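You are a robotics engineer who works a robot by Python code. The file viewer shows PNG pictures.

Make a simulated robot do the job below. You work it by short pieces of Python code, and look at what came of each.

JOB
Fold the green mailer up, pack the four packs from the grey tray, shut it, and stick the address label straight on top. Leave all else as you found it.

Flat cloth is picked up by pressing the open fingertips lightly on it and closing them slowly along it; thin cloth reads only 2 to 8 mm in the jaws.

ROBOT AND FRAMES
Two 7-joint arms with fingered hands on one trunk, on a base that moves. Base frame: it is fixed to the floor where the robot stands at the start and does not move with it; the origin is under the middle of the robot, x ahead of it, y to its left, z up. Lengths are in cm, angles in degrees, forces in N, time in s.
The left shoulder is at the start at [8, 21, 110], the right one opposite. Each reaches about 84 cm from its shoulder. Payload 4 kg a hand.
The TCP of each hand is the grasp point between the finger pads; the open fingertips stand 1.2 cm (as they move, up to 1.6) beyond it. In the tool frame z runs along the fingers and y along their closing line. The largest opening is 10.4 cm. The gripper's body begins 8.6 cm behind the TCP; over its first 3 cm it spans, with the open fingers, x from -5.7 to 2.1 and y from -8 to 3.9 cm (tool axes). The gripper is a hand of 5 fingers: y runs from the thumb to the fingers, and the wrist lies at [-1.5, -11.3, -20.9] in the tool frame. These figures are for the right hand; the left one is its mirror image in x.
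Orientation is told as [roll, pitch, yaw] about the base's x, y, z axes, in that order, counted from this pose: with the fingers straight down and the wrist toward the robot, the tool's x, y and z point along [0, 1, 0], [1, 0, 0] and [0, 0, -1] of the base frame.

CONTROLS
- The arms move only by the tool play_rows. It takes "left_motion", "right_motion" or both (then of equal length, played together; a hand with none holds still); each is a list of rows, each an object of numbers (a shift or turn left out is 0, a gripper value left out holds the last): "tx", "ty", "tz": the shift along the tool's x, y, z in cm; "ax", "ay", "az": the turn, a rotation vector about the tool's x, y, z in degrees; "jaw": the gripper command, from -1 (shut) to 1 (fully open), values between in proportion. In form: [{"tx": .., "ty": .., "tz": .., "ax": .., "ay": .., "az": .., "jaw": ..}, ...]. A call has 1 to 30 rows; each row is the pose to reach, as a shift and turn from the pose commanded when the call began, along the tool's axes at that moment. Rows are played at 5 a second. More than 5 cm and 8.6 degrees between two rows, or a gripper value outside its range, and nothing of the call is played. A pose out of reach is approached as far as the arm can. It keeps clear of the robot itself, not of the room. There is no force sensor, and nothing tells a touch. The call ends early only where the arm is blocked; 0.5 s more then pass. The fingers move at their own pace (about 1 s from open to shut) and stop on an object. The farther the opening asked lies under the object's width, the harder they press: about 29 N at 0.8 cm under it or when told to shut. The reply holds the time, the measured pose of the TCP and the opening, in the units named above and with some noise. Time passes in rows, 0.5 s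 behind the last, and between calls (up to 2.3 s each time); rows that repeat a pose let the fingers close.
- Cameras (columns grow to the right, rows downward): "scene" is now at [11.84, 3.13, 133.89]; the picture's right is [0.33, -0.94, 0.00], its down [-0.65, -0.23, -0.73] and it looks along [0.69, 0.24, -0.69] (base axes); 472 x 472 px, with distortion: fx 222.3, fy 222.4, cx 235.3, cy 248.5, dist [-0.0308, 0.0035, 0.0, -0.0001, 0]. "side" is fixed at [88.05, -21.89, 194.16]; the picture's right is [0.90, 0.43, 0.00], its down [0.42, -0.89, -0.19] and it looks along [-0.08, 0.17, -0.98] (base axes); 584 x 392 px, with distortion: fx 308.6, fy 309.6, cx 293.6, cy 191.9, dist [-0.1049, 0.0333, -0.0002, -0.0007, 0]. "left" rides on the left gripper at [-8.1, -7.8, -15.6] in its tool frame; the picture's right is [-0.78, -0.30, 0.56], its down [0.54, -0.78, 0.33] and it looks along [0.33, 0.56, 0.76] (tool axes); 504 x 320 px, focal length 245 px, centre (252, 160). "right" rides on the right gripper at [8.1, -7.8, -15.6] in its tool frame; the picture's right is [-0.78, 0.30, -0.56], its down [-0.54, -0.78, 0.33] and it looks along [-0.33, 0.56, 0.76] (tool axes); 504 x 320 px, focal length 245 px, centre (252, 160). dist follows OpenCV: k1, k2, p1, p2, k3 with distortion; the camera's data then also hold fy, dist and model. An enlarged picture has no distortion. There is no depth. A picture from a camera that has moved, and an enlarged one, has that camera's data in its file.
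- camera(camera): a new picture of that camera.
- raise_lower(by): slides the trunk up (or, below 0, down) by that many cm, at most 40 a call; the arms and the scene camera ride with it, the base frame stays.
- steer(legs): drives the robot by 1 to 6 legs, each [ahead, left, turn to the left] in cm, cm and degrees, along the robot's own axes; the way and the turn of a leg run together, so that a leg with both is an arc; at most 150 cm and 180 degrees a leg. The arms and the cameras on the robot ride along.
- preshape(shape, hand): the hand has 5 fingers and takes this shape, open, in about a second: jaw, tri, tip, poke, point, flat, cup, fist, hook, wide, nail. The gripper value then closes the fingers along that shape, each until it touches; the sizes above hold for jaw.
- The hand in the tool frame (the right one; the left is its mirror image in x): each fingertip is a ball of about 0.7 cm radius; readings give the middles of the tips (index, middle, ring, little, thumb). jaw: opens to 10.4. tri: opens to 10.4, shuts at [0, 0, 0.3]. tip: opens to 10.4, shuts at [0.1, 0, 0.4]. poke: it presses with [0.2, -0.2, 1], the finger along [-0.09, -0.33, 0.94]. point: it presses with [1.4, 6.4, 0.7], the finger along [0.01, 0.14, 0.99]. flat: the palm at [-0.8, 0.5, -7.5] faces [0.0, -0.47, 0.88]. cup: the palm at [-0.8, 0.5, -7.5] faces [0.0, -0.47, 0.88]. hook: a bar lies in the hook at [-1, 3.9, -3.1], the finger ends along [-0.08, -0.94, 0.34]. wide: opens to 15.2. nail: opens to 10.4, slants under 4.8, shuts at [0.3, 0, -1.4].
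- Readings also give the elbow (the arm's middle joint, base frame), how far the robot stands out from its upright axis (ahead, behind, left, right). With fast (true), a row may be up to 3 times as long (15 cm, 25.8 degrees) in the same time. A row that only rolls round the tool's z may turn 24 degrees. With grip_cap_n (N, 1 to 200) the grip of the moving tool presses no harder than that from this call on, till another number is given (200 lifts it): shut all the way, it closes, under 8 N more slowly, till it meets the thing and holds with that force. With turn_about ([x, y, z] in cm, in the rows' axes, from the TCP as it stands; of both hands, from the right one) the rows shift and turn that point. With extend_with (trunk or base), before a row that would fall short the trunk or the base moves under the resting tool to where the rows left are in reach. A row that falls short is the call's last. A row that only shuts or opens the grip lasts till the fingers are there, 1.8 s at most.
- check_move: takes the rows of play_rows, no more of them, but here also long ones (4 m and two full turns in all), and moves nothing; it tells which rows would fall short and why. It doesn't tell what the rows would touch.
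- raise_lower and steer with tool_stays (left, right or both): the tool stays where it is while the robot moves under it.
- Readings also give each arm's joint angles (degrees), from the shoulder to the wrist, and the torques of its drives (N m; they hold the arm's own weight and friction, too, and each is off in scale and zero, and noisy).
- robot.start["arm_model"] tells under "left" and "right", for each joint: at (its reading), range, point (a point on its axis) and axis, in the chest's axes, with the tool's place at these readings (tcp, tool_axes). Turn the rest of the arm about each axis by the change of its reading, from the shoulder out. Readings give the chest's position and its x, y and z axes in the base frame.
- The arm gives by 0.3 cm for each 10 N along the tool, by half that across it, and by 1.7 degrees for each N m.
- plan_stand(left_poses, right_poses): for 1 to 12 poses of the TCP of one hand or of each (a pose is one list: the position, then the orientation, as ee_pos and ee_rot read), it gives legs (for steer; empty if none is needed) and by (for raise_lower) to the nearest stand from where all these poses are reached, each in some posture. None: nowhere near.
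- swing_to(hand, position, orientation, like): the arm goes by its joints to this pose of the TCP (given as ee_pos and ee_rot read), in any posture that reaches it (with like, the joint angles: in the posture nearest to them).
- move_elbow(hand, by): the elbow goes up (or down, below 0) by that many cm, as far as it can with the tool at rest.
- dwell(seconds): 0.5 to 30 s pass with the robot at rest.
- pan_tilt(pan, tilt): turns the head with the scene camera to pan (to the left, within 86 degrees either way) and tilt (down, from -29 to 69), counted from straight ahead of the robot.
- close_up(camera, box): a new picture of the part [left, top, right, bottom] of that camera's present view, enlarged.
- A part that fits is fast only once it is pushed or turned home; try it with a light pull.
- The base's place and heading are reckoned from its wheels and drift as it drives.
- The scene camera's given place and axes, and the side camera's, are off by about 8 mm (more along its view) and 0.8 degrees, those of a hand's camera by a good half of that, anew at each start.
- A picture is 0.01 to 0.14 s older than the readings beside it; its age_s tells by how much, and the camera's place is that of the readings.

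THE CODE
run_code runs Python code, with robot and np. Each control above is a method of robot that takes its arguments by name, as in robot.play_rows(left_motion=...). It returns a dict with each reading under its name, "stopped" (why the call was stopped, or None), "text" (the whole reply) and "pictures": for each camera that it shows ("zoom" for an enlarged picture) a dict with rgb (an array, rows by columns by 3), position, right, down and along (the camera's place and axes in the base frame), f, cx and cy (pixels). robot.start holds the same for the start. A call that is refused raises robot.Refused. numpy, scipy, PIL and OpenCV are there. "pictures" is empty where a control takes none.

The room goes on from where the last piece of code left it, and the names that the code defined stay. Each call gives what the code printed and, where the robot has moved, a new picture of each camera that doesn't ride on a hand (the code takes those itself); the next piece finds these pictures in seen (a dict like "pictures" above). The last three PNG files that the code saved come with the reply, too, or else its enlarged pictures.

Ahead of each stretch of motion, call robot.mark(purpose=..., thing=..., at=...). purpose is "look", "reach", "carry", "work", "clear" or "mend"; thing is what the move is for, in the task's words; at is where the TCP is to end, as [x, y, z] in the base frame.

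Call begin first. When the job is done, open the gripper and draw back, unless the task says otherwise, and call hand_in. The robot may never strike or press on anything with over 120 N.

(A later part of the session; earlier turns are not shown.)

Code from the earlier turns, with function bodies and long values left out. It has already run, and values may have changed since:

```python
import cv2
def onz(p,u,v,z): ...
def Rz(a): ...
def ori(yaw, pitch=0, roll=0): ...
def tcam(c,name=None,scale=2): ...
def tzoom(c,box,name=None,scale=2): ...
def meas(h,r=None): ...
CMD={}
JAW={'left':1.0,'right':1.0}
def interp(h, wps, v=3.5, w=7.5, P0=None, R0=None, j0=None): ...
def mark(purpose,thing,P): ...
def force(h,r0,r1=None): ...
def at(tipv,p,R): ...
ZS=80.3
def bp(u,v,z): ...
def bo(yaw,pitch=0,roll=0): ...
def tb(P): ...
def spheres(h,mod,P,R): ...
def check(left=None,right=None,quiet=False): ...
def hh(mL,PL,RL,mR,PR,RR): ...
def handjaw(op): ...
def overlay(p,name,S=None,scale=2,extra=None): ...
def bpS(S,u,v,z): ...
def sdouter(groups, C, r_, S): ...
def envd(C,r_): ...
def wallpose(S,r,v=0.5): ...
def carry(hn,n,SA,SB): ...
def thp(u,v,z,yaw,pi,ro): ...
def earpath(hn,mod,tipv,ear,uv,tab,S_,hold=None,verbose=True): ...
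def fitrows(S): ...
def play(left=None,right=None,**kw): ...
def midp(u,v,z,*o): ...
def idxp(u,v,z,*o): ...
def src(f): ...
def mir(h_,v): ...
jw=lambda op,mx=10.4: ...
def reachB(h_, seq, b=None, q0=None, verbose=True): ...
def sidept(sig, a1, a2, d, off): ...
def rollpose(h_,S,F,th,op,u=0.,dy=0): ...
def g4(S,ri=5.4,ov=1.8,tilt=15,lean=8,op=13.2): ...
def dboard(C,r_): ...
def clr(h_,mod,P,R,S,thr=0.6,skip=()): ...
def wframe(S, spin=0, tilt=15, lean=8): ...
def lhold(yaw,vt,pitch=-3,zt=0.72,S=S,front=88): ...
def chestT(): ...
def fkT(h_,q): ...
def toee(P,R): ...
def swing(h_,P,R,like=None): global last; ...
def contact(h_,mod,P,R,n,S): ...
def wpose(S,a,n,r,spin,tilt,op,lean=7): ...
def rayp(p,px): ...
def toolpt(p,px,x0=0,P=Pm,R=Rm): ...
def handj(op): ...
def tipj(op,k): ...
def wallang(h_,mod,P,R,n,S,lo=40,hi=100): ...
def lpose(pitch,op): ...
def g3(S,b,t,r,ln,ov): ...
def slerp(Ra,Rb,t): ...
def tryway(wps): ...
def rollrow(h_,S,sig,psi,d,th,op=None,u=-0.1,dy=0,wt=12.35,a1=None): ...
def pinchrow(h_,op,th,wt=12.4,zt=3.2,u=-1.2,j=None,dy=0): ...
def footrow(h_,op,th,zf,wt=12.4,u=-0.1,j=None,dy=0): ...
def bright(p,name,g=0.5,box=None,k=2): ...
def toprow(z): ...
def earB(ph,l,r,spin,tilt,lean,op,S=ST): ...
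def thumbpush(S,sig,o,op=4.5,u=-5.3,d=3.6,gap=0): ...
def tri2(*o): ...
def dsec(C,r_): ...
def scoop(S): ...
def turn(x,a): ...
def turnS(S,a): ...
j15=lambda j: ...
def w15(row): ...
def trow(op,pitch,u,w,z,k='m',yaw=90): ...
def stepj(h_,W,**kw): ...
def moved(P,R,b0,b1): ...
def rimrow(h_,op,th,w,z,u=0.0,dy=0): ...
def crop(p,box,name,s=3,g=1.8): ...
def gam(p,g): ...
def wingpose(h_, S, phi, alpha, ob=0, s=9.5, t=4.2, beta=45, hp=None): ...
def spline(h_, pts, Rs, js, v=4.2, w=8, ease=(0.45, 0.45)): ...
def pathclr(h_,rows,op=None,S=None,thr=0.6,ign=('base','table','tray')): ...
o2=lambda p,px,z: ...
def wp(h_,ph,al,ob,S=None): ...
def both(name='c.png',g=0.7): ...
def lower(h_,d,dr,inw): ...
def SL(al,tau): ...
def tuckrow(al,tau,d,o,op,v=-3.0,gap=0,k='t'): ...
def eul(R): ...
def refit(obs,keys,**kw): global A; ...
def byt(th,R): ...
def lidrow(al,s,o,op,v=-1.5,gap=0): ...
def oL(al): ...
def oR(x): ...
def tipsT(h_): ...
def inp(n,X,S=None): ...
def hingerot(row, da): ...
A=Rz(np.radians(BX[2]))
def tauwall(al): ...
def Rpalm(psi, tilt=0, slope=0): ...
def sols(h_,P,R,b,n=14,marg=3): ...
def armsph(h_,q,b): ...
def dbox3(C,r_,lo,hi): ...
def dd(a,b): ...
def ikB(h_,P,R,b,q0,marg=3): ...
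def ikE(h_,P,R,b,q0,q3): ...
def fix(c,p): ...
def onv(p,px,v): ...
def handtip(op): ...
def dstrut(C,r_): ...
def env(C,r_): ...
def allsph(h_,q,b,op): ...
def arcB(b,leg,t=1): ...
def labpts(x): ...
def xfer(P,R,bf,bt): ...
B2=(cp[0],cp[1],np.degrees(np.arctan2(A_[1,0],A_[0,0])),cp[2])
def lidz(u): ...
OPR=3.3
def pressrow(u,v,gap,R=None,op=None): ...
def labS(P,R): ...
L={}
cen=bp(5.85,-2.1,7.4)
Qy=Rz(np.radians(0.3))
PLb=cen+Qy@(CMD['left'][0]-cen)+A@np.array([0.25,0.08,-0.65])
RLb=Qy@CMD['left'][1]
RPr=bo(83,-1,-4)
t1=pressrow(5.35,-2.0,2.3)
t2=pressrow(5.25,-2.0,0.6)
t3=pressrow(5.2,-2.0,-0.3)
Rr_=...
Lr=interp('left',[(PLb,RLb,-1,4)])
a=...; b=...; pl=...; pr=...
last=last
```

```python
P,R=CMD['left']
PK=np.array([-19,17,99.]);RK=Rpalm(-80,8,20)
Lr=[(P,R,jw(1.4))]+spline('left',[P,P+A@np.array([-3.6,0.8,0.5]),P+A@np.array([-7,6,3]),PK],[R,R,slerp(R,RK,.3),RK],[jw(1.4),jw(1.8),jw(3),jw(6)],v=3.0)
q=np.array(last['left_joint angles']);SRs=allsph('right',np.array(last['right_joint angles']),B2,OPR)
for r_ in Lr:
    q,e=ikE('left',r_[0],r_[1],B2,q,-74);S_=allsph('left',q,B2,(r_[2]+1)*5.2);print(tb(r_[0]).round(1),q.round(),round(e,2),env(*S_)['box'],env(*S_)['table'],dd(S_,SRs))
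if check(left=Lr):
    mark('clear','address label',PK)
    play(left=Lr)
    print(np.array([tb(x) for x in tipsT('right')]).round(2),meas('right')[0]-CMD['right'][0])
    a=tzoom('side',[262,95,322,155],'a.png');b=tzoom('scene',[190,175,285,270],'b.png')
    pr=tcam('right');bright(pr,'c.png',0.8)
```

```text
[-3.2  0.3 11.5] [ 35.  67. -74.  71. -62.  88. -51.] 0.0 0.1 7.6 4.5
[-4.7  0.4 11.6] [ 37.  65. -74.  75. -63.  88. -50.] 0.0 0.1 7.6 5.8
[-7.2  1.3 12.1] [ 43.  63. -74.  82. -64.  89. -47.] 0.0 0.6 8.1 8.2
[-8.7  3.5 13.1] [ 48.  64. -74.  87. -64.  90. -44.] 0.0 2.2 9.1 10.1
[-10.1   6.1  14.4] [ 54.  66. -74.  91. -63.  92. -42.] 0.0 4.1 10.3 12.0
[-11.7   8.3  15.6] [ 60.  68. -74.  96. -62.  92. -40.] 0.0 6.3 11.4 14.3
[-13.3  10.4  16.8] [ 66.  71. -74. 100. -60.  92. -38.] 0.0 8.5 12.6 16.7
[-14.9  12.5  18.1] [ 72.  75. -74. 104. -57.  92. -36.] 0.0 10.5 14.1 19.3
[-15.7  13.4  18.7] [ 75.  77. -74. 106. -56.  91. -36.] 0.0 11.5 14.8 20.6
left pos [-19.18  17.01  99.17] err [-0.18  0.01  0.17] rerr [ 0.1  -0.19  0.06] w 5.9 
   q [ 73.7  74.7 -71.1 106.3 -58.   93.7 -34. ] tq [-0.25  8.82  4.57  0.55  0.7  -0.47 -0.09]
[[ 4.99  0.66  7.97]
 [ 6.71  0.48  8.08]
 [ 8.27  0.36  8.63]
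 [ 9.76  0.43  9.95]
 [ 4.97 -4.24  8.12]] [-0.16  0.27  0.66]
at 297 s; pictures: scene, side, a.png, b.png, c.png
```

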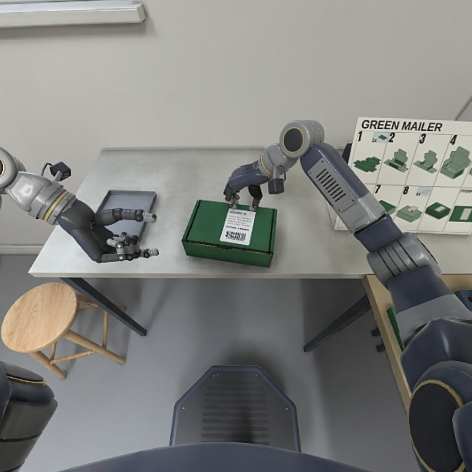

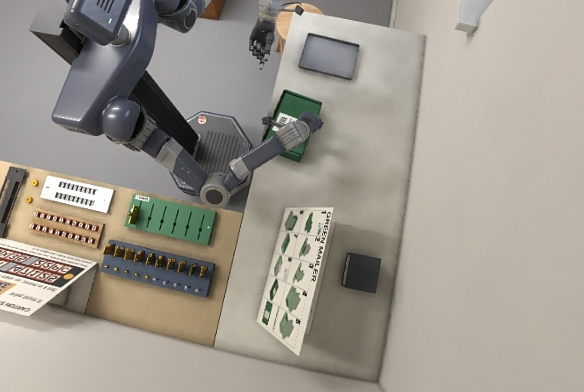

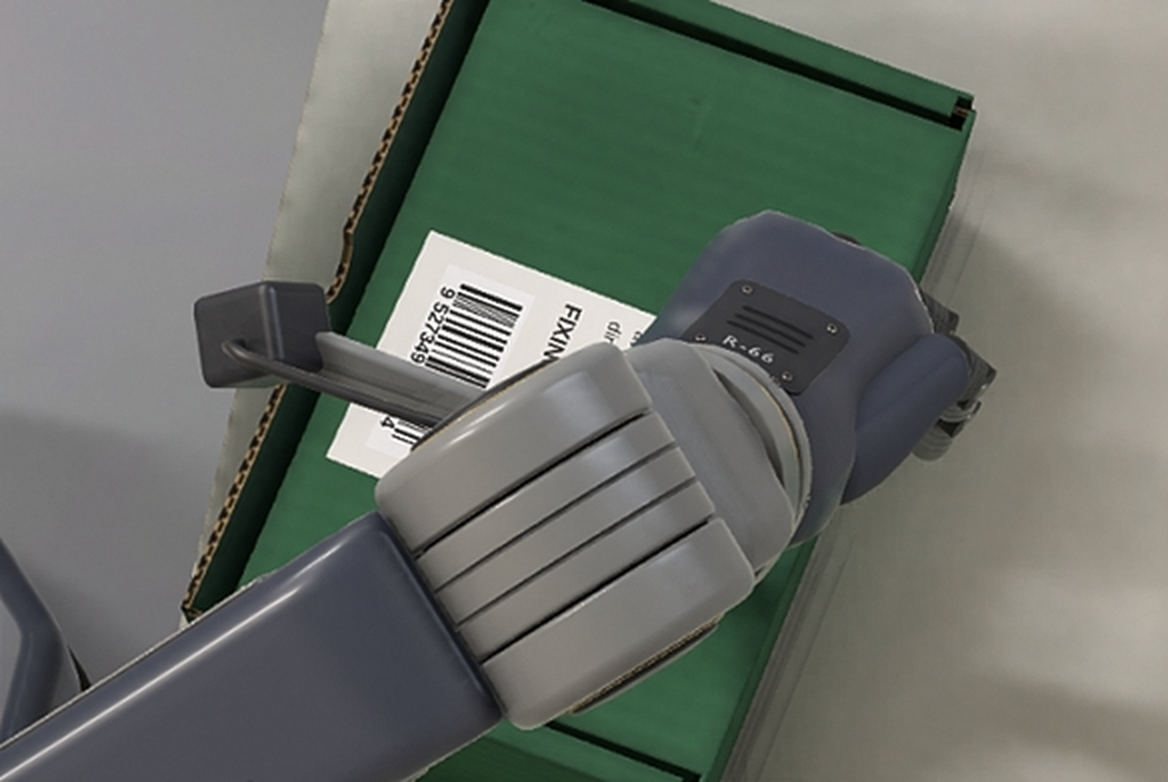

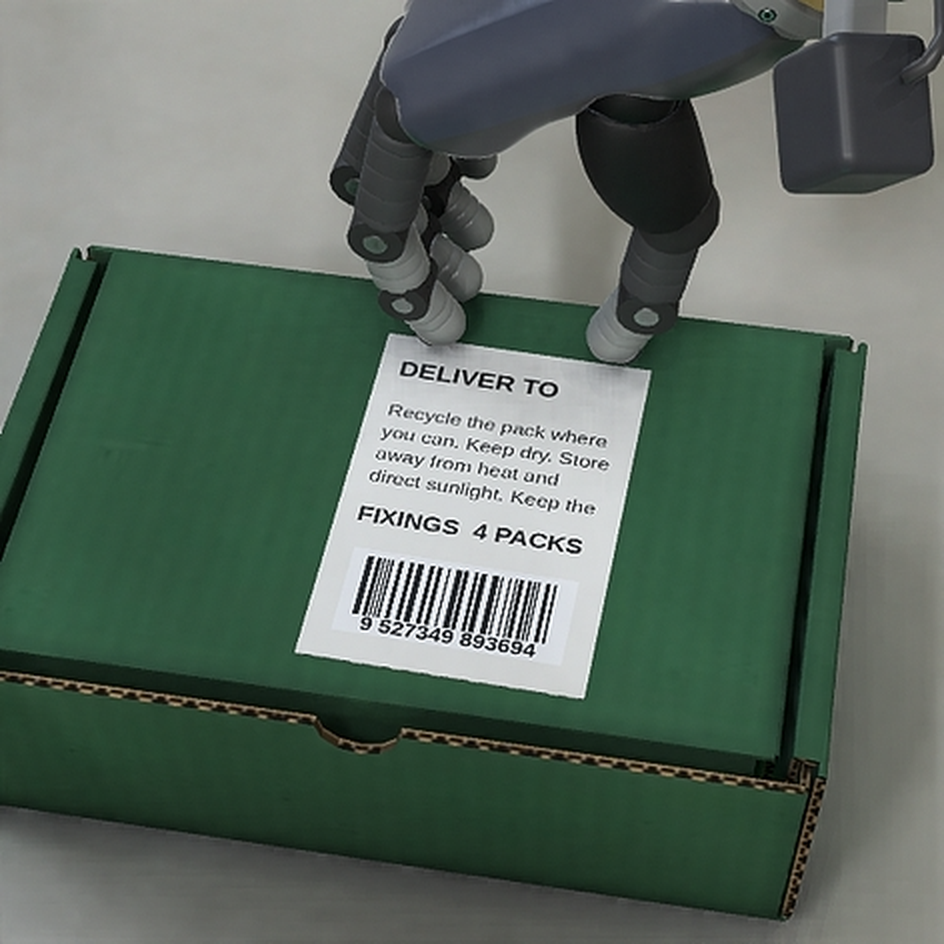

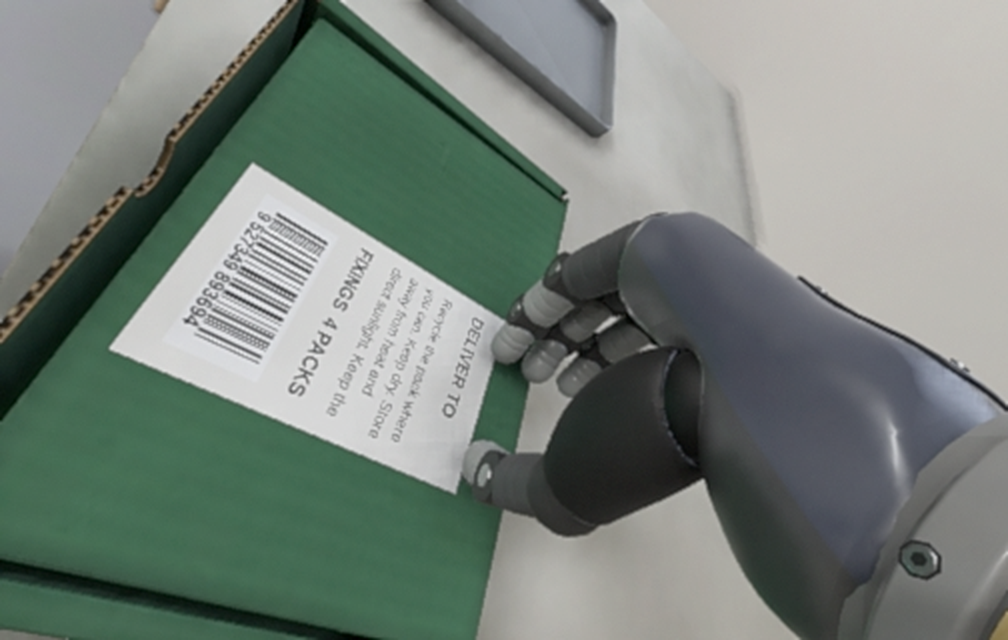

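```python
bw=tzoom('scene',[172,180,292,280],'b.png');aw=tzoom('side',[255,82,330,168],'a.png')
print('label',[tb(tri2((b,p1),(pr,p2))[0]).round(2) for p1,p2 in [((295,653),(253,163)),((584,697),(109,348)),((651,371),(456,493))]])
print('label ab',[tb(tri2((b,p1),(a,p2))[0]).round(2) for p1,p2 in [((295,653),(432,230)),((584,697),(326,456))]])
z=tzoom('right',[215,135,320,265],'c.png');bright(z,'c.png',0.7)
print(last['right_joint torques'],last['right_fingertips'])
```

```text
label [array([-6.11,  2.52,  6.83]), array([-6.45, -5.03,  6.75]), array([ 5.2 , -5.55,  6.8 ])]
label ab [array([-6.07,  2.4 ,  6.5 ]), array([-6.42, -5.2 ,  6.6 ])]
[0.17, 9.98, 1.69, 2.32, -0.11, -0.32, -0.16] [[0.62, 2.37, 0.4], [-1.11, 2.4, 0.42], [-2.71, 2.48, -0.01], [-4.27, 2.72, -1.22], [0.02, -2.49, 0.32]]
at 297 s; pictures: b.png, a.png, c.png
```

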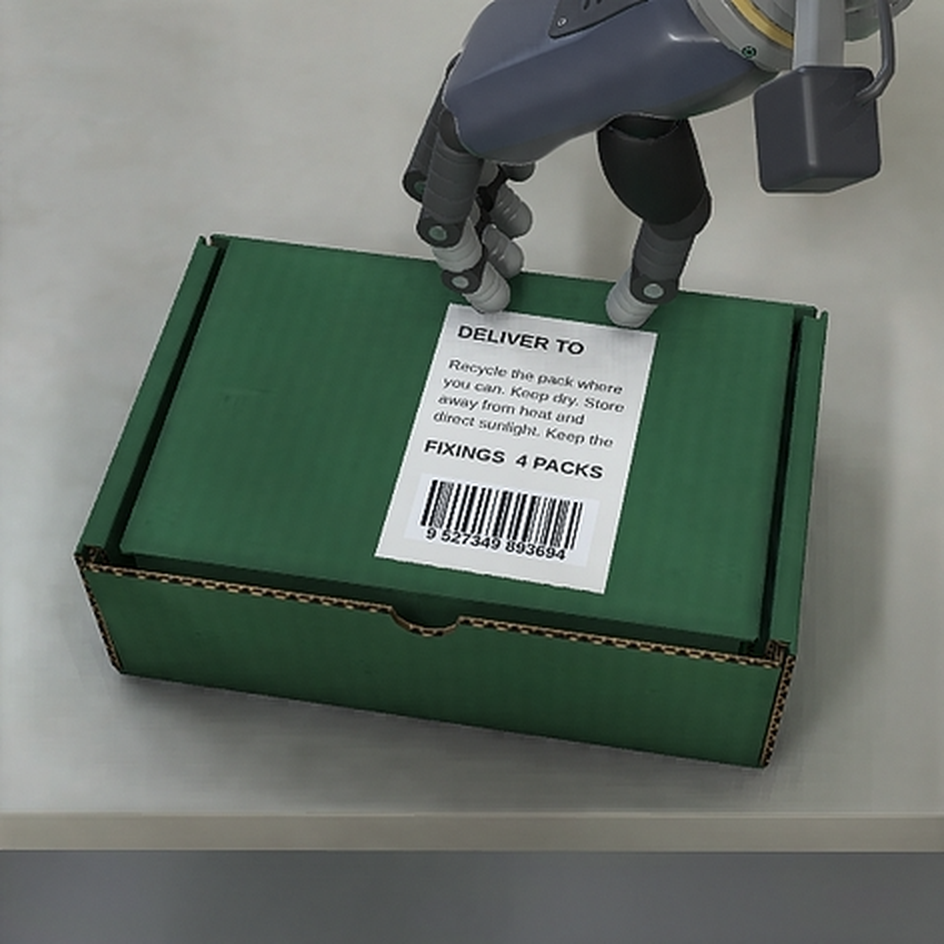

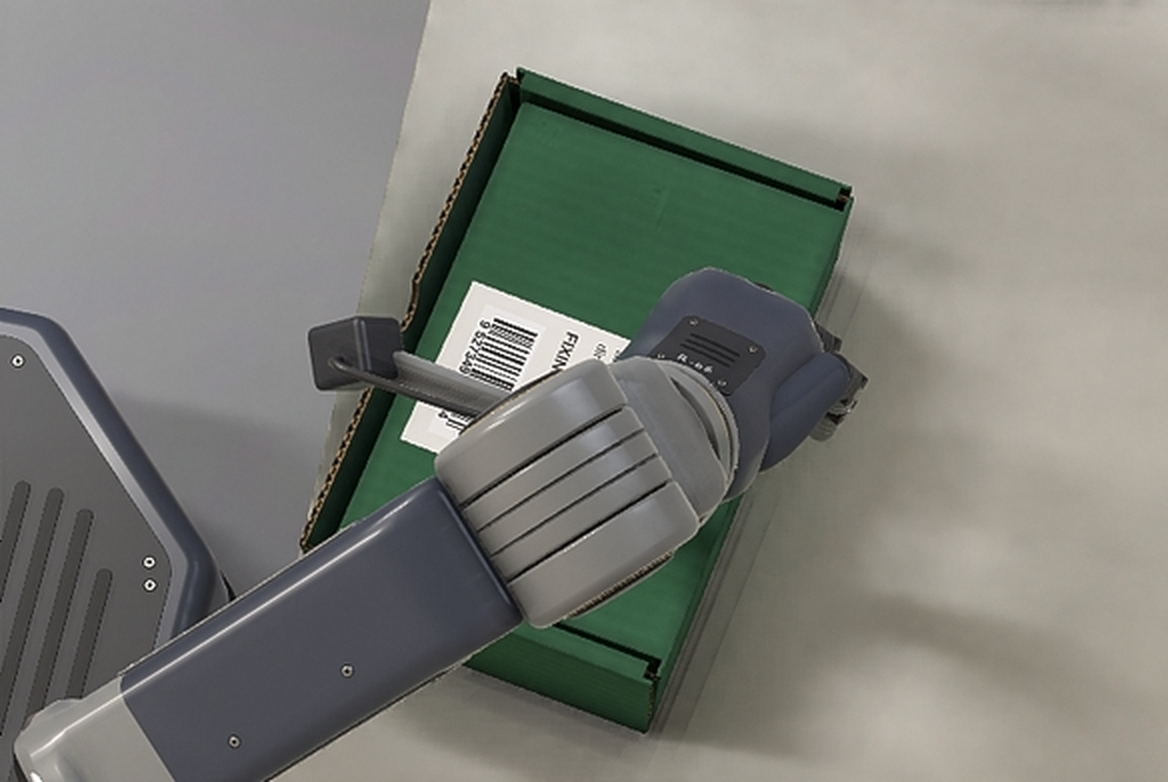

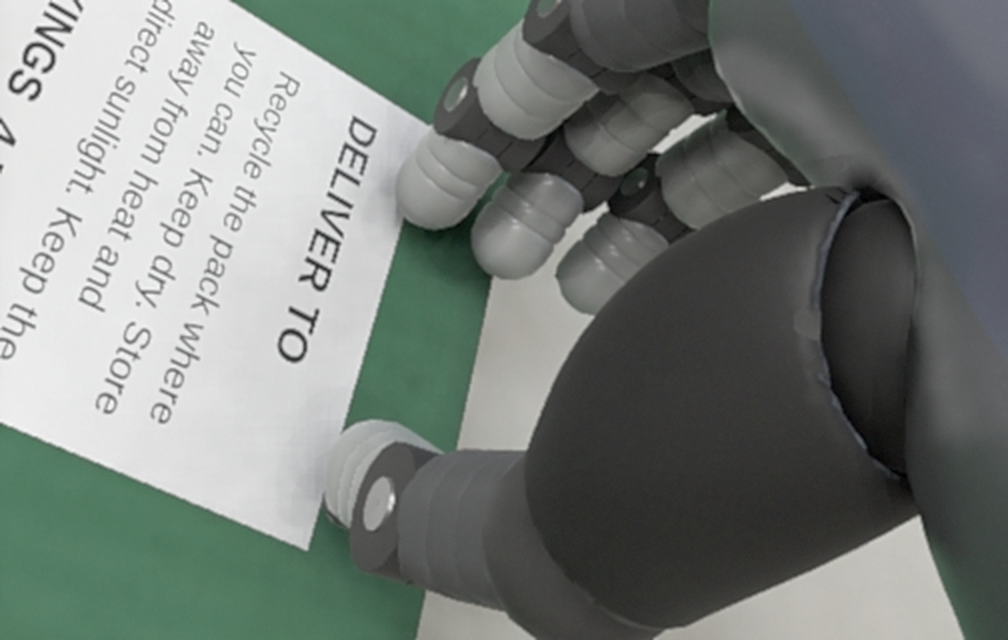

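```python
obs=[(bw,(121,553),'lid',(28.75,10.45)),(bw,(757,639),'lid',(28.75,-10.45)),(bw,(123,672),'base',(-7.4,11.45)),(bw,(767,766),'base',(-7.4,-11.45)),
(aw,(524,102),'lid',(28.75,10.45)),(aw,(648,731),'base',(7.35,-11.45)),(aw,(852,199),'back',(14.35,11.2)),(bw,(217,235),'back',(14.35,11.2)),(bw,(817,308),'back',(14.35,-11.2))]
refit(obs,['u','v','yaw','lid'])
H=cv2.getPerspectiveTransform(np.float32([(121,553),(757,639),(797,307),(227,237)]),np.float32([(-7.3,10.47),(-7.3,-10.47),(7.3,-10.47),(7.3,10.47)]))
q=cv2.perspectiveTransform(np.float32([[(374,555),(604,593),(657,334),(450,304)]]),H)[0];print(q.round(2),q.mean(0).round(2),np.degrees(np.arctan2(*((q[2]+q[3]-q[0]-q[1])[::-1]))).round(2))
LB=np.array([tb(o2(bw,p,ZS+lidz(u))) for p,u in [((374,555),-5.5),((604,593),-5.5),((657,334),5.8),((450,304),5.8)]]);print(LB.round(2))
print(np.array([tb(x) for x in tipsT('right')]).round(2))
print('front-right corner u',bp(-7.55,-11.6,0)[0].round(1))
print('tips by pictures',tb(tri2((bw,(490,293)),(z,(447,183)))[0]).round(2),tb(tri2((bw,(628,307)),(z,(382,478)))[0]).round(2))
```

```text
{'u': -5.87, 'v': 1.59, 'yaw': -9.4, 'lid': 95.25} res [ 3.3 -2.7  1.5 -0.7  0.9 -0.5 -3.7 -1.2  0.3  3.6 -4.4 -2.  -1.7 -0.1 -2.7  1.1 -1.7 -0.2]
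alpha -2.1
[[-6.02  2.28]
 [-6.31 -5.38]
 [ 5.18 -5.68]
 [ 5.38  1.82]] [-0.44 -1.74] -1.87
[[-5.65  2.24  6.61]
 [-5.91 -5.39  6.61]
 [ 5.39 -5.72  6.99]
 [ 5.62  1.83  6.99]]
[[ 5.44  0.67  7.97]
 [ 7.17  0.52  8.08]
 [ 8.73  0.44  8.63]
 [10.21  0.53  9.95]
 [ 5.52 -4.22  8.12]]
front-right corner u -15.2
tips by pictures [5.53 0.44 8.26] [ 6.08 -4.39  7.71]
at 297 s; pictures: none, as the robot has not moved
```

```python
RPr=bo(87,0.8,-2)
def prow(u,gap):
    v=-1.76-0.031*(u+0.14)
    m_=(0.5*tipj(OPR,'i')+0.5*tipj(OPR,'m')+tipj(OPR,'t'))/2
    return at(m_,bp(u,v,lidz(u)+0.74+gap),RPr),RPr,JAW['right']
rows=[(CMD['right'][0]+[0,0,1.7],slerp(CMD['right'][1],RPr,.5),JAW['right'])]
for k,u in enumerate((3.65,-0.14,-3.9)):
    rows+=[prow(u,1.5),prow(u,0.3),prow(u,-0.35),prow(u,-0.35)]
    if k<2: rows+=[prow(u,1.4)]
print([[tb(r[0]+r[1]@tipj(OPR,k)).round(2).tolist() for k in 'imt'] for r in (rows[3],rows[-1])])
if check(right=rows):
    mark('work','address label (press it on)',rows[-1][0])
    play(right=rows)
    print(np.array([tb(x) for x in tipsT('right')]).round(2))
    bw=tzoom('scene',[172,180,292,280],'b.png');pr=tcam('right');bright(pr,'c.png',0.8)
```

```text
[[[3.05, 0.55, 7.27], [4.75, 0.46, 7.33], [3.4, -4.26, 7.32]], [[-4.5, 0.79, 7.01], [-2.8, 0.7, 7.07], [-4.15, -4.03, 7.06]]]
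right pos [-10.48   0.61  88.29] err [-0.36 -0.04  0.6 ] rerr [-0.21 -0.47 -0.11] w 3.4 
   q [ 24.7  56.1 -58.1  94.7  68.1 -83.7 -25. ] tq [-0.12  7.59  1.01  0.97 -0.17 -0.04 -0.17]
[[-4.86  0.69  7.59]
 [-3.13  0.63  7.65]
 [-1.55  0.62  8.15]
 [-0.03  0.76  9.43]
 [-4.52 -4.19  7.64]]
at 300 s; pictures: scene, side, b.png, c.png
```

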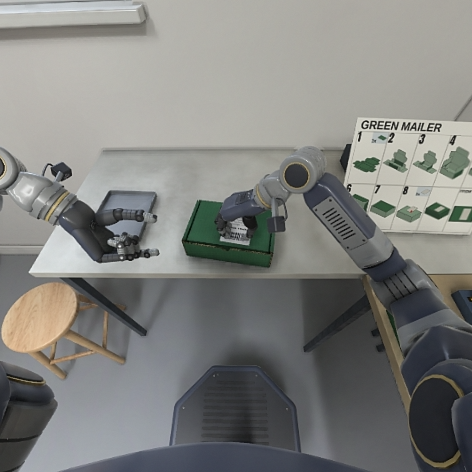

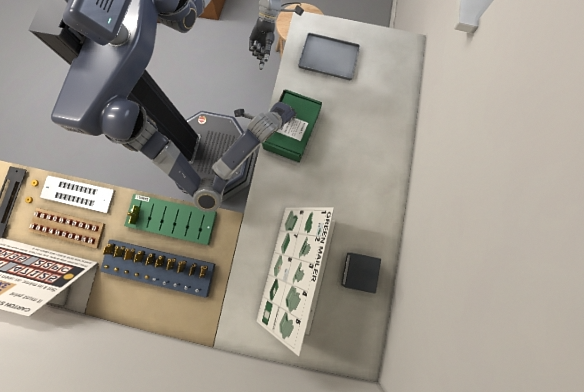

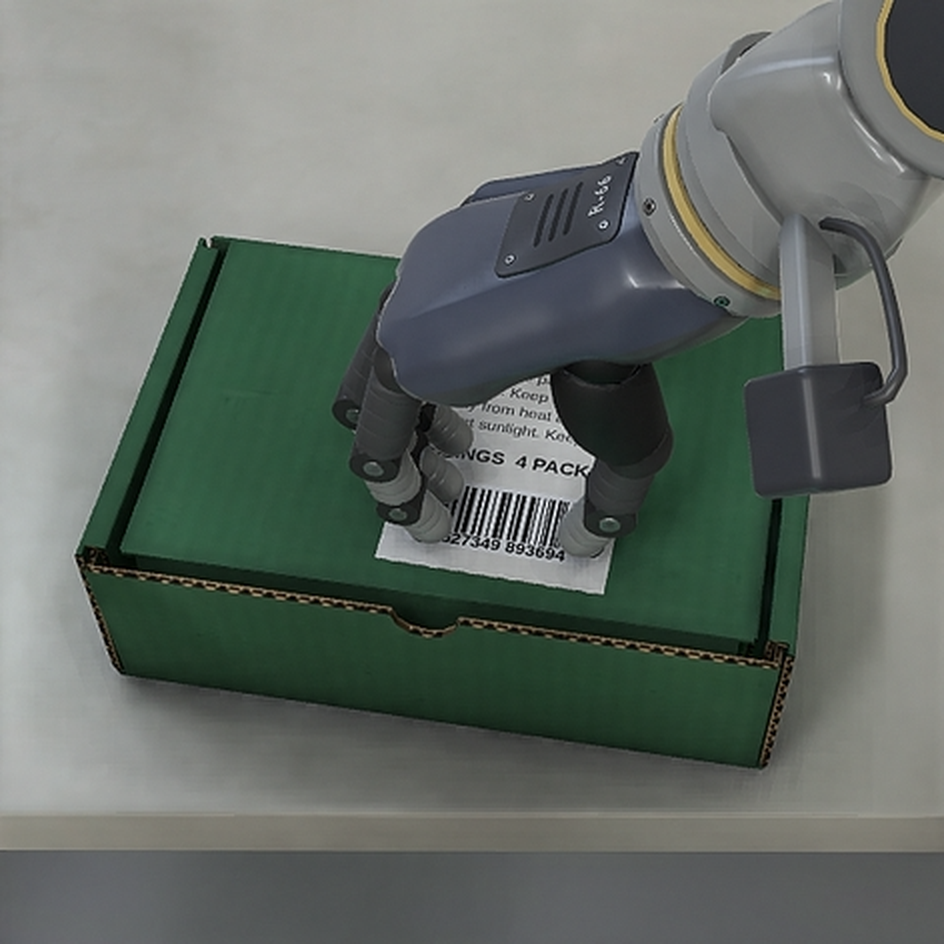

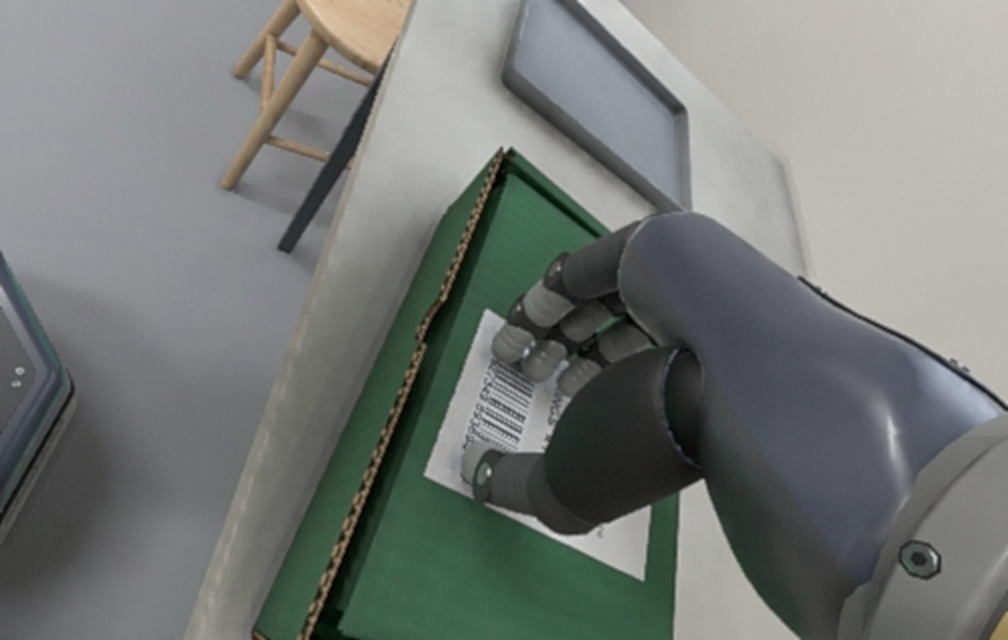

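```python
cen=bp(-0.14,-1.76,7);Qy=Rz(np.radians(2.0));P,R=CMD['right']
tgt=(cen+Qy@(P-cen)+A@np.array([0.9,0,0]),Qy@R,JAW['right'])
rows=interp('right',[(tgt[0],tgt[1],tgt[2],3)])
mark('work','address label (check that it holds)',tgt[0])
play(right=rows)
print(np.array([tb(x) for x in tipsT('right')]).round(2))
bw2=tzoom('scene',[172,180,292,280],'b.png');pr=tcam('right');bright(pr,'c.png',0.8)
g0=cv2.cvtColor(bw['rgb'],cv2.COLOR_RGB2GRAY);g1=cv2.cvtColor(bw2['rgb'],cv2.COLOR_RGB2GRAY)
pts=np.float32([(85,556),(425,630),(785,660),(210,241),(374,555),(604,593),(510,545)])/2
p1,st,_=cv2.calcOpticalFlowPyrLK(g0,g1,pts[:,None],None,winSize=(15,15),maxLevel=3)
for n,p,q_ in zip(['box FL','notch','box FR','box BL','label NL','label NR','digits'],pts,p1[:,0]): print(n,(tb(onz(bw2,*q_,87))-tb(onz(bw,*p,87))).round(2))
```

```text
right pos [-9.54  0.54 88.3 ] err [-0.28  0.17  0.61] rerr [ 0.05  0.29 -0.2 ] w 3.52 
   q [ 24.1  57.  -57.3  91.6  70.5 -84.  -28.4] tq [ 1.32  8.19  1.83  0.39 -1.04  0.53 -0.45]
[[-4.    0.75  7.61]
 [-2.27  0.75  7.65]
 [-0.69  0.79  8.13]
 [ 0.84  0.98  9.38]
 [-3.92 -4.05  7.63]]
box FL [ 0.04 -0.    0.  ]
notch [0.03 0.01 0.  ]
box FR [0.03 0.01 0.  ]
box BL [0.17 0.01 0.  ]
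label NL [ 0.29 -0.    0.  ]
label NR [ 0.29 -0.01  0.  ]
digits [ 0.3 -0.   0. ]
at 301 s; pictures: scene, side, b.png, c.png
```

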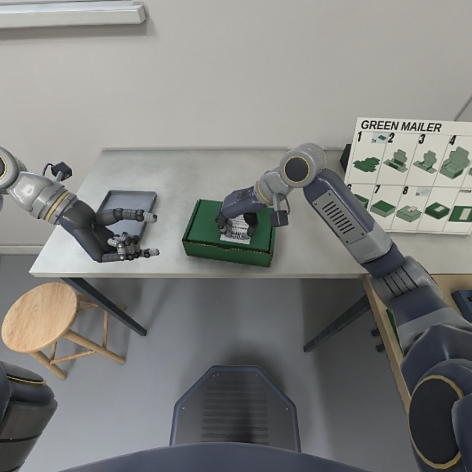

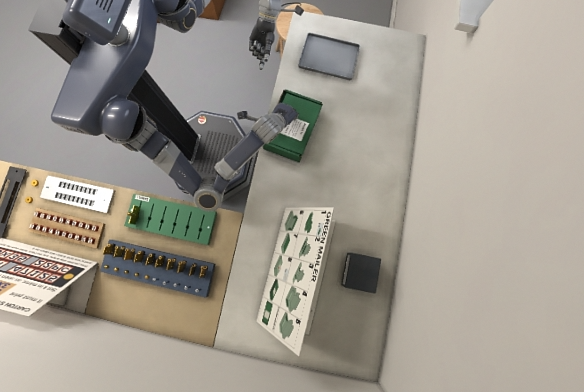

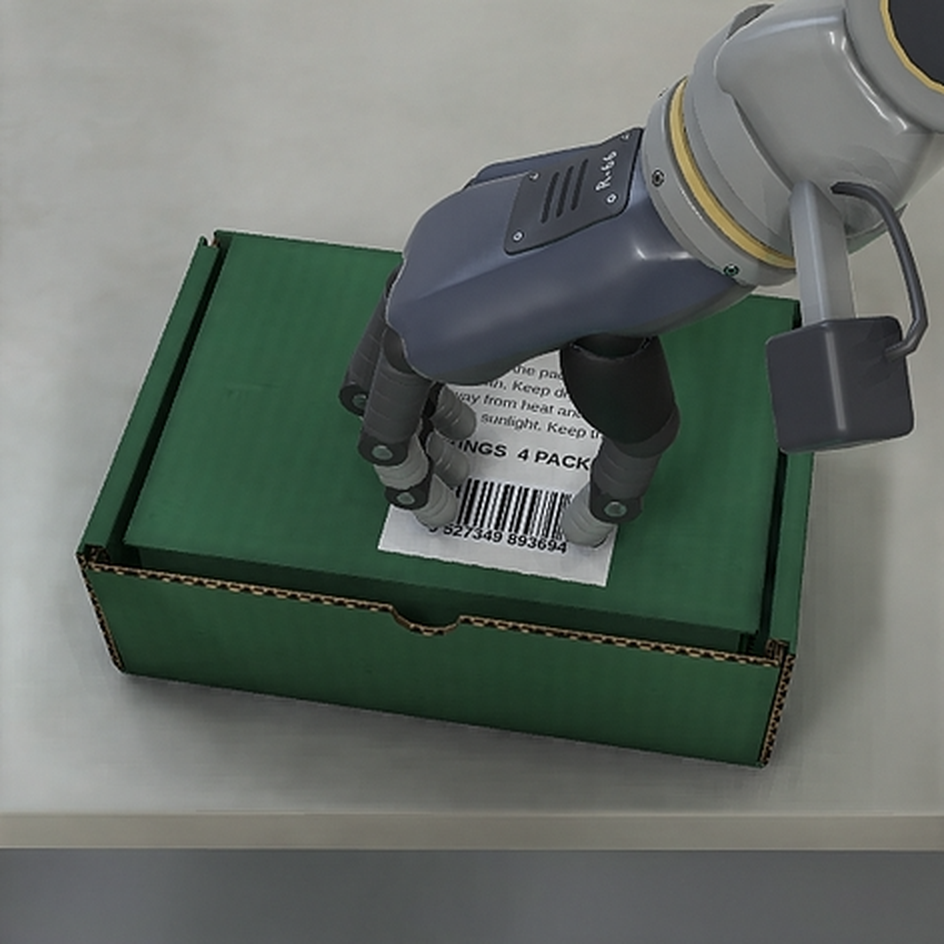

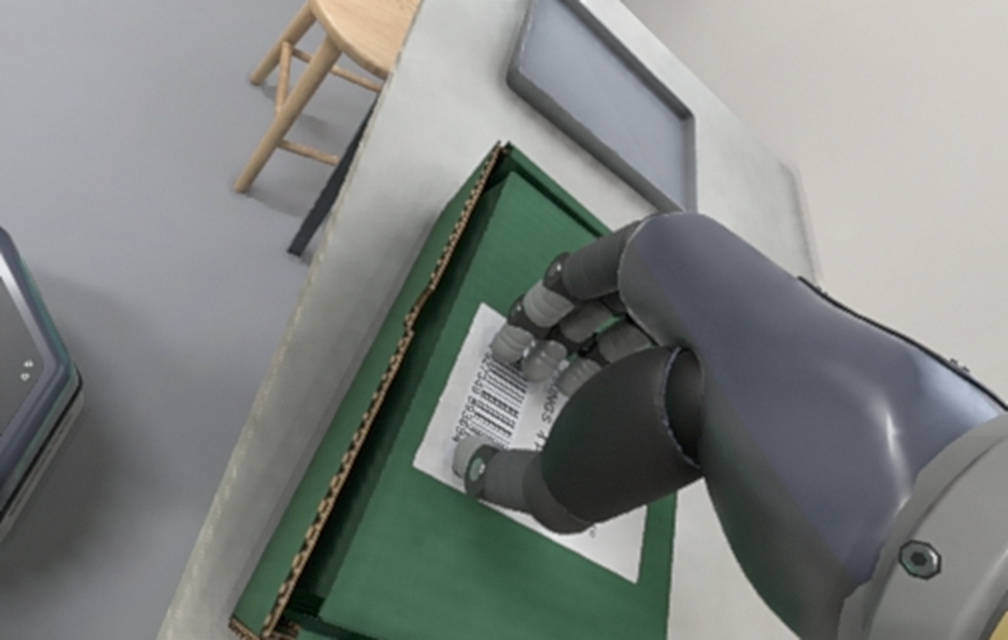

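```python
P,R=CMD['right']
PE=np.array([-21,-15,103.]);RE=ori(60,10,0)
rows=[(P+A@np.array([-0.5,0,0.15]),R,JAW['right'])]+spline('right',[P+A@np.array([-0.5,0,0.15]),P+A@np.array([-0.7,-0.3,4]),PE],[R,R,RE],[JAW['right'],JAW['right'],1.0],v=4.0)
Lr=interp('left',[(CMD['left'][0],CMD['left'][1],1.0,len(rows))])
q=np.array(last['right_joint angles'])
for r_ in rows[1:]:
    q,e=ikE('right',r_[0],r_[1],B2,q,q[2]+2);S_=allsph('right',q,B2,(r_[2]+1)*7.6);print(r_[0].round(1),{k:v for k,v in env(*S_).items() if k in('box','board','sec','table')})
if check(left=Lr,right=rows):
    mark('clear','labelled mailer',PE)
    play(left=Lr,right=rows)
    aw=tzoom('side',[255,82,330,168],'a.png');bw3=tzoom('scene',[172,180,292,280],'b.png');pr=tcam('right');pl=tcam('left');both()
```

```text
[-9.8  0.4 89.8] {'board': 21.4, 'box': 1.1, 'table': 8.6, 'sec': 6.8}
[-10.2  -0.1  92.9] {'board': 22.0, 'box': 4.1, 'table': 11.6, 'sec': 8.0}
[-11.1  -1.2  95.5] {'board': 22.7, 'box': 6.6, 'table': 12.4, 'sec': 8.4}
[-12.4  -3.1  97.9] {'board': 23.6, 'box': 8.9, 'table': 13.3, 'sec': 8.7}
[-14.3  -5.7 100. ] {'board': 25.0, 'box': 11.0, 'table': 14.4, 'sec': 9.2}
[-16.7  -8.9 101.6] {'board': 27.3, 'box': 14.4, 'table': 16.2, 'sec': 9.7}
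[-19.5 -12.9 102.7] {'board': 29.2, 'box': 16.6, 'table': 19.0, 'sec': 9.9}
[-21. -15. 103.] {'board': 29.3, 'box': 17.5, 'table': 20.4, 'sec': 9.1}
left pos [-19.18  16.93  98.91] err [-0.18 -0.07 -0.09] rerr [ 0.1  -0.19  0.06] w 10.0 
   q [ 73.7  74.5 -71.3 106.3 -58.2  93.6 -34.1] tq [-0.16  9.57  5.02  0.69  0.86 -0.41 -0.02]
right pos [-21.31 -15.06 102.86] err [-0.31 -0.06 -0.14] rerr [-0.06 -0.31  0.25] w 14.79 
   q [ 59.3  64.6 -38.8 122.8  97.9 -98.7  -4.9] tq [ 0.78  8.53  3.08 -0.08  0.25  1.11 -0.01]
at 303 s; pictures: scene, side, a.png, b.png, c.png
```

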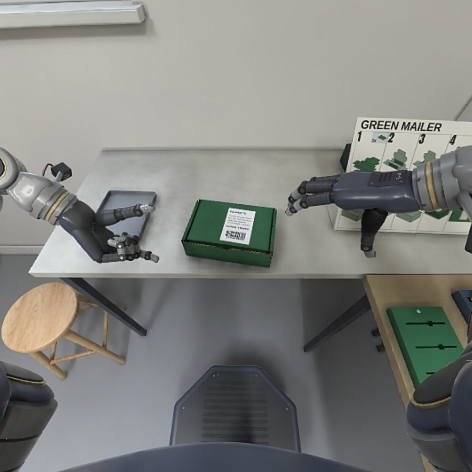

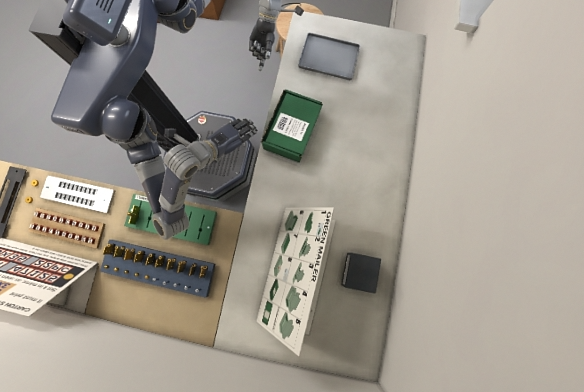

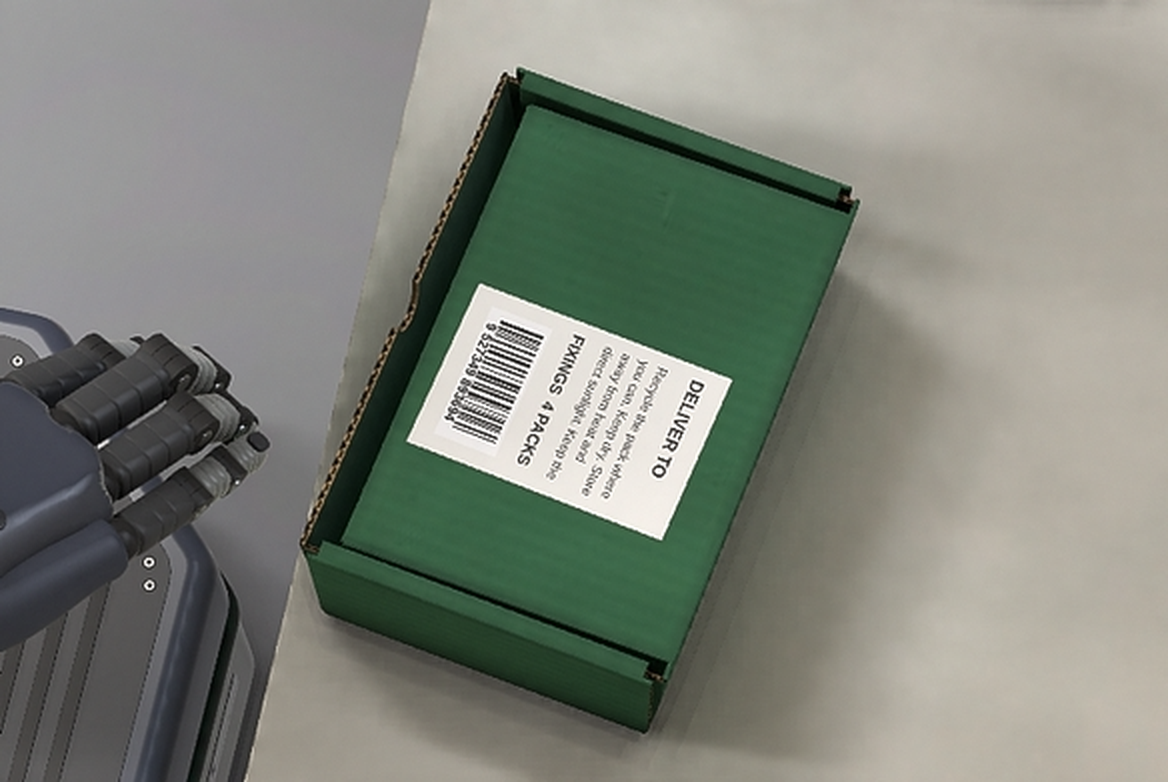

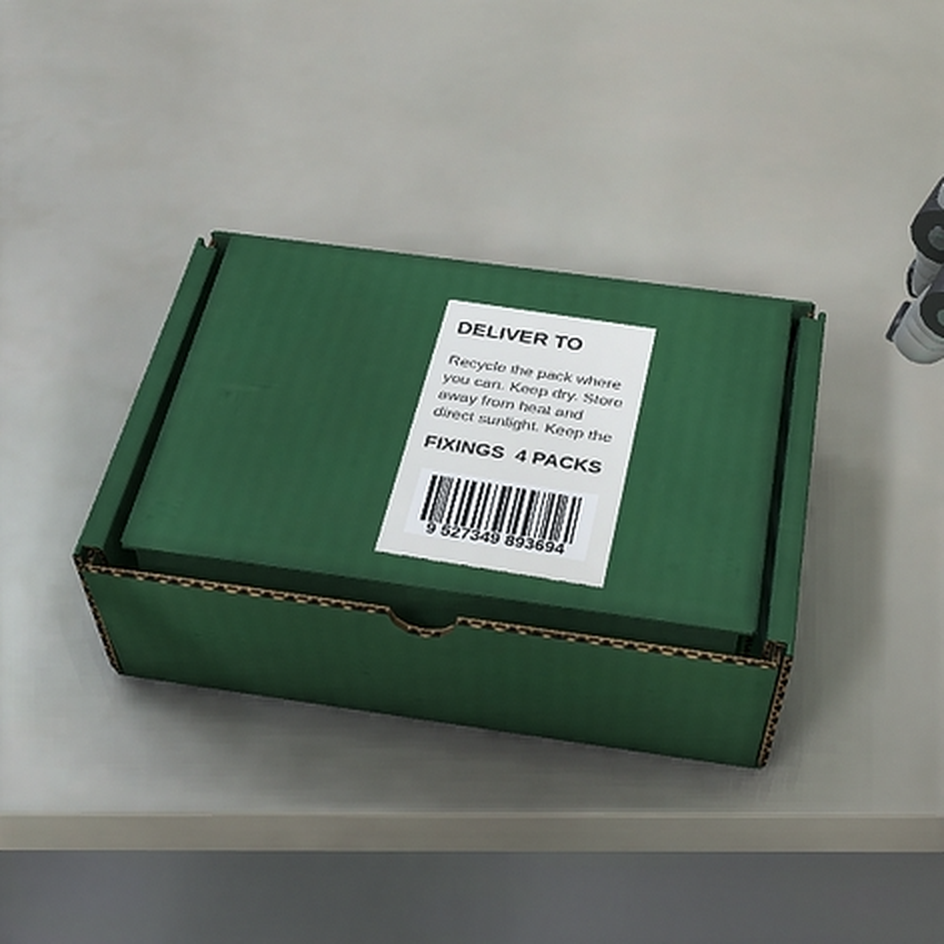

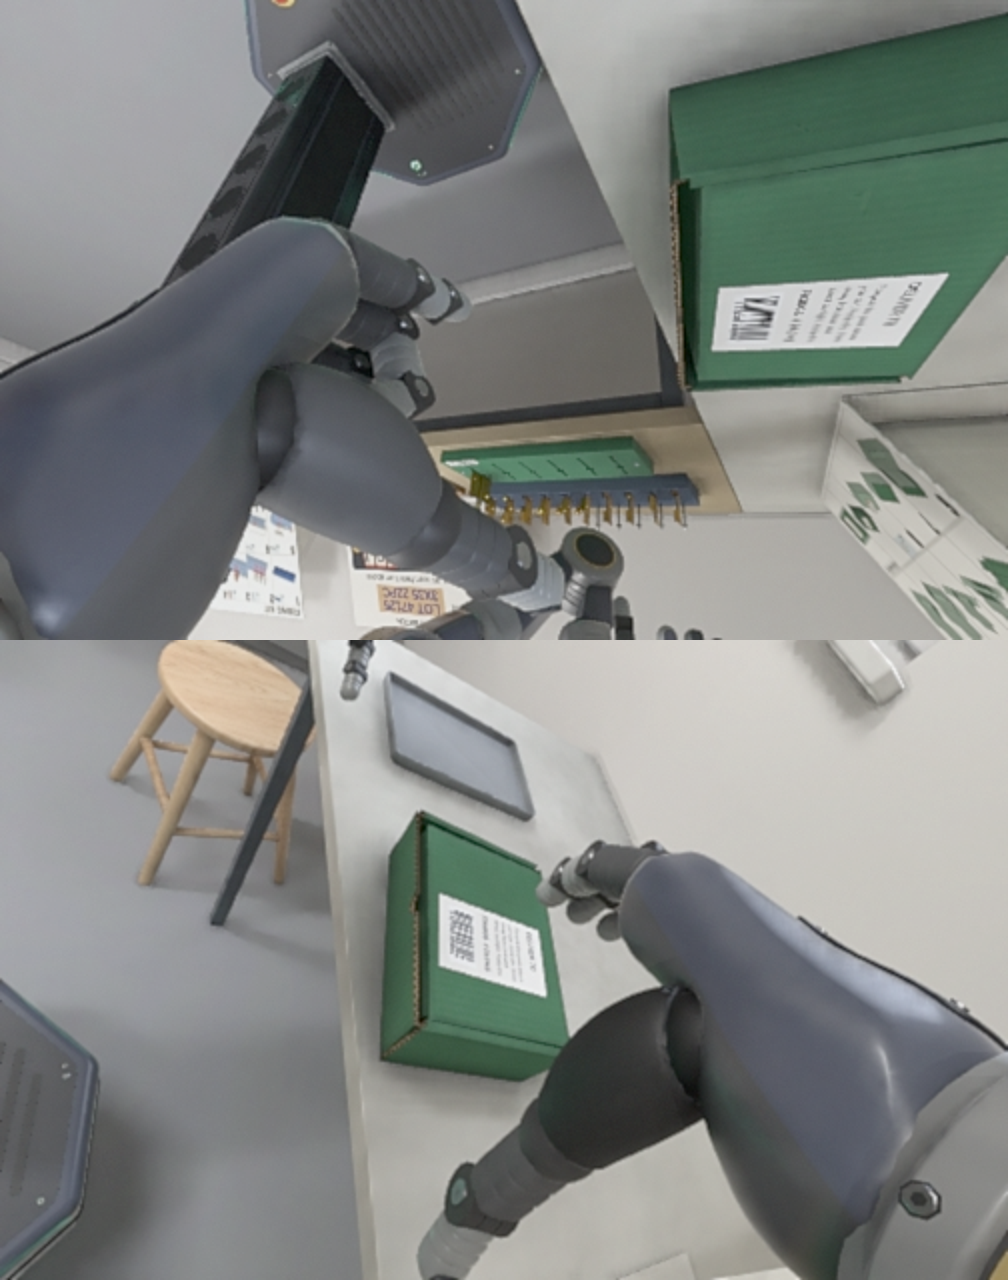

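```python
obs=[(bw3,(122,547),'lid',(28.75,10.45)),(bw3,(755,633),'lid',(28.75,-10.45)),(bw3,(121,672),'base',(-7.4,11.45)),(bw3,(764,767),'base',(-7.4,-11.45)),
(aw,(528,104),'lid',(28.75,10.45)),(aw,(340,542),'lid',(28.75,-10.45)),(aw,(646,731),'base',(7.35,-11.45)),(aw,(324,612),'base',(-7.4,-11.45)),(aw,(858,203),'back',(14.35,11.2)),(bw3,(214,231),'back',(14.35,11.2)),(bw3,(814,303),'back',(14.35,-11.2)),
(aw,(505,74),'front',(-14.45,11.2)),(aw,(303,549),'front',(-14.45,-11.2)),(bw3,(85,565),'front',(-14.45,11.2)),(bw3,(778,662),'front',(-14.45,-11.2))]
refit(obs,['u','v','yaw','lid','back','front'])
for n,p1,p2 in [('lid FL',(122,547),(528,104)),('lid FR',(755,633),(340,542)),('back TL',(214,231),(858,203)),('back TR',(814,303),(667,681)),('front TL',(85,565),(505,74)),('front TR',(778,662),(303,549)),('side BL',(200,239),(846,186))]:
    print(n,tb(tri2((bw3,p1),(aw,p2))[0]).round(2))
LB=np.array([tb(tri2((bw3,p1),(aw,p2))[0]) for p1,p2 in [((374,549),(480,283)),((602,586),(407,441)),((656,329),(663,540)),((449,299),(733,380))]]);print(LB.round(2),LB.mean(0).round(2),np.degrees(np.arctan2(*((LB[2]+LB[3]-LB[0]-LB[1])[1::-1]))).round(2))
z1=tzoom('side',[285,140,310,168],'a.png');bright(z1,'a.png',0.6)
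z2=tzoom('right',[180,170,300,230],'b.png');bright(z2,'b.png',0.6)
z3=tzoom('left',[320,0,504,200],'c.png');bright(z3,'c.png',0.7)
```

```text
{'u': -5.84, 'v': 1.59, 'yaw': -9.4, 'lid': 96.42, 'back': 85.24, 'front': 86.75} res [ 2.3 -1.9  2.1 -0.5  1.9  0.5 -2.7 -1.5  1.4  1.8  1.5  0.9 -1.6 -2.   2.3 -2.6 -2.4 -2.4  0.5  3.3 -0.5  2.5  1.3  0.3  0.1 -5.3  2.3  0.5  1.3
  0.1]
alpha -1.7
lid FL [-6.55 10.51  6.46]
lid FR [ -6.52 -10.41   6.48]
back TL [ 8.06 11.2   6.88]
back TR [  8.1  -11.21   6.83]
front TL [-7.85 11.22  6.99]
front TR [ -7.73 -11.26   6.76]
side BL [ 7.35 11.56  7.11]
[[-5.38  2.2   6.62]
 [-5.6  -5.38  6.59]
 [ 5.8  -5.7   6.9 ]
 [ 6.    1.86  6.93]] [ 0.2  -1.76  6.76] -1.66
at 303 s; pictures: a.png, b.png, c.png
```

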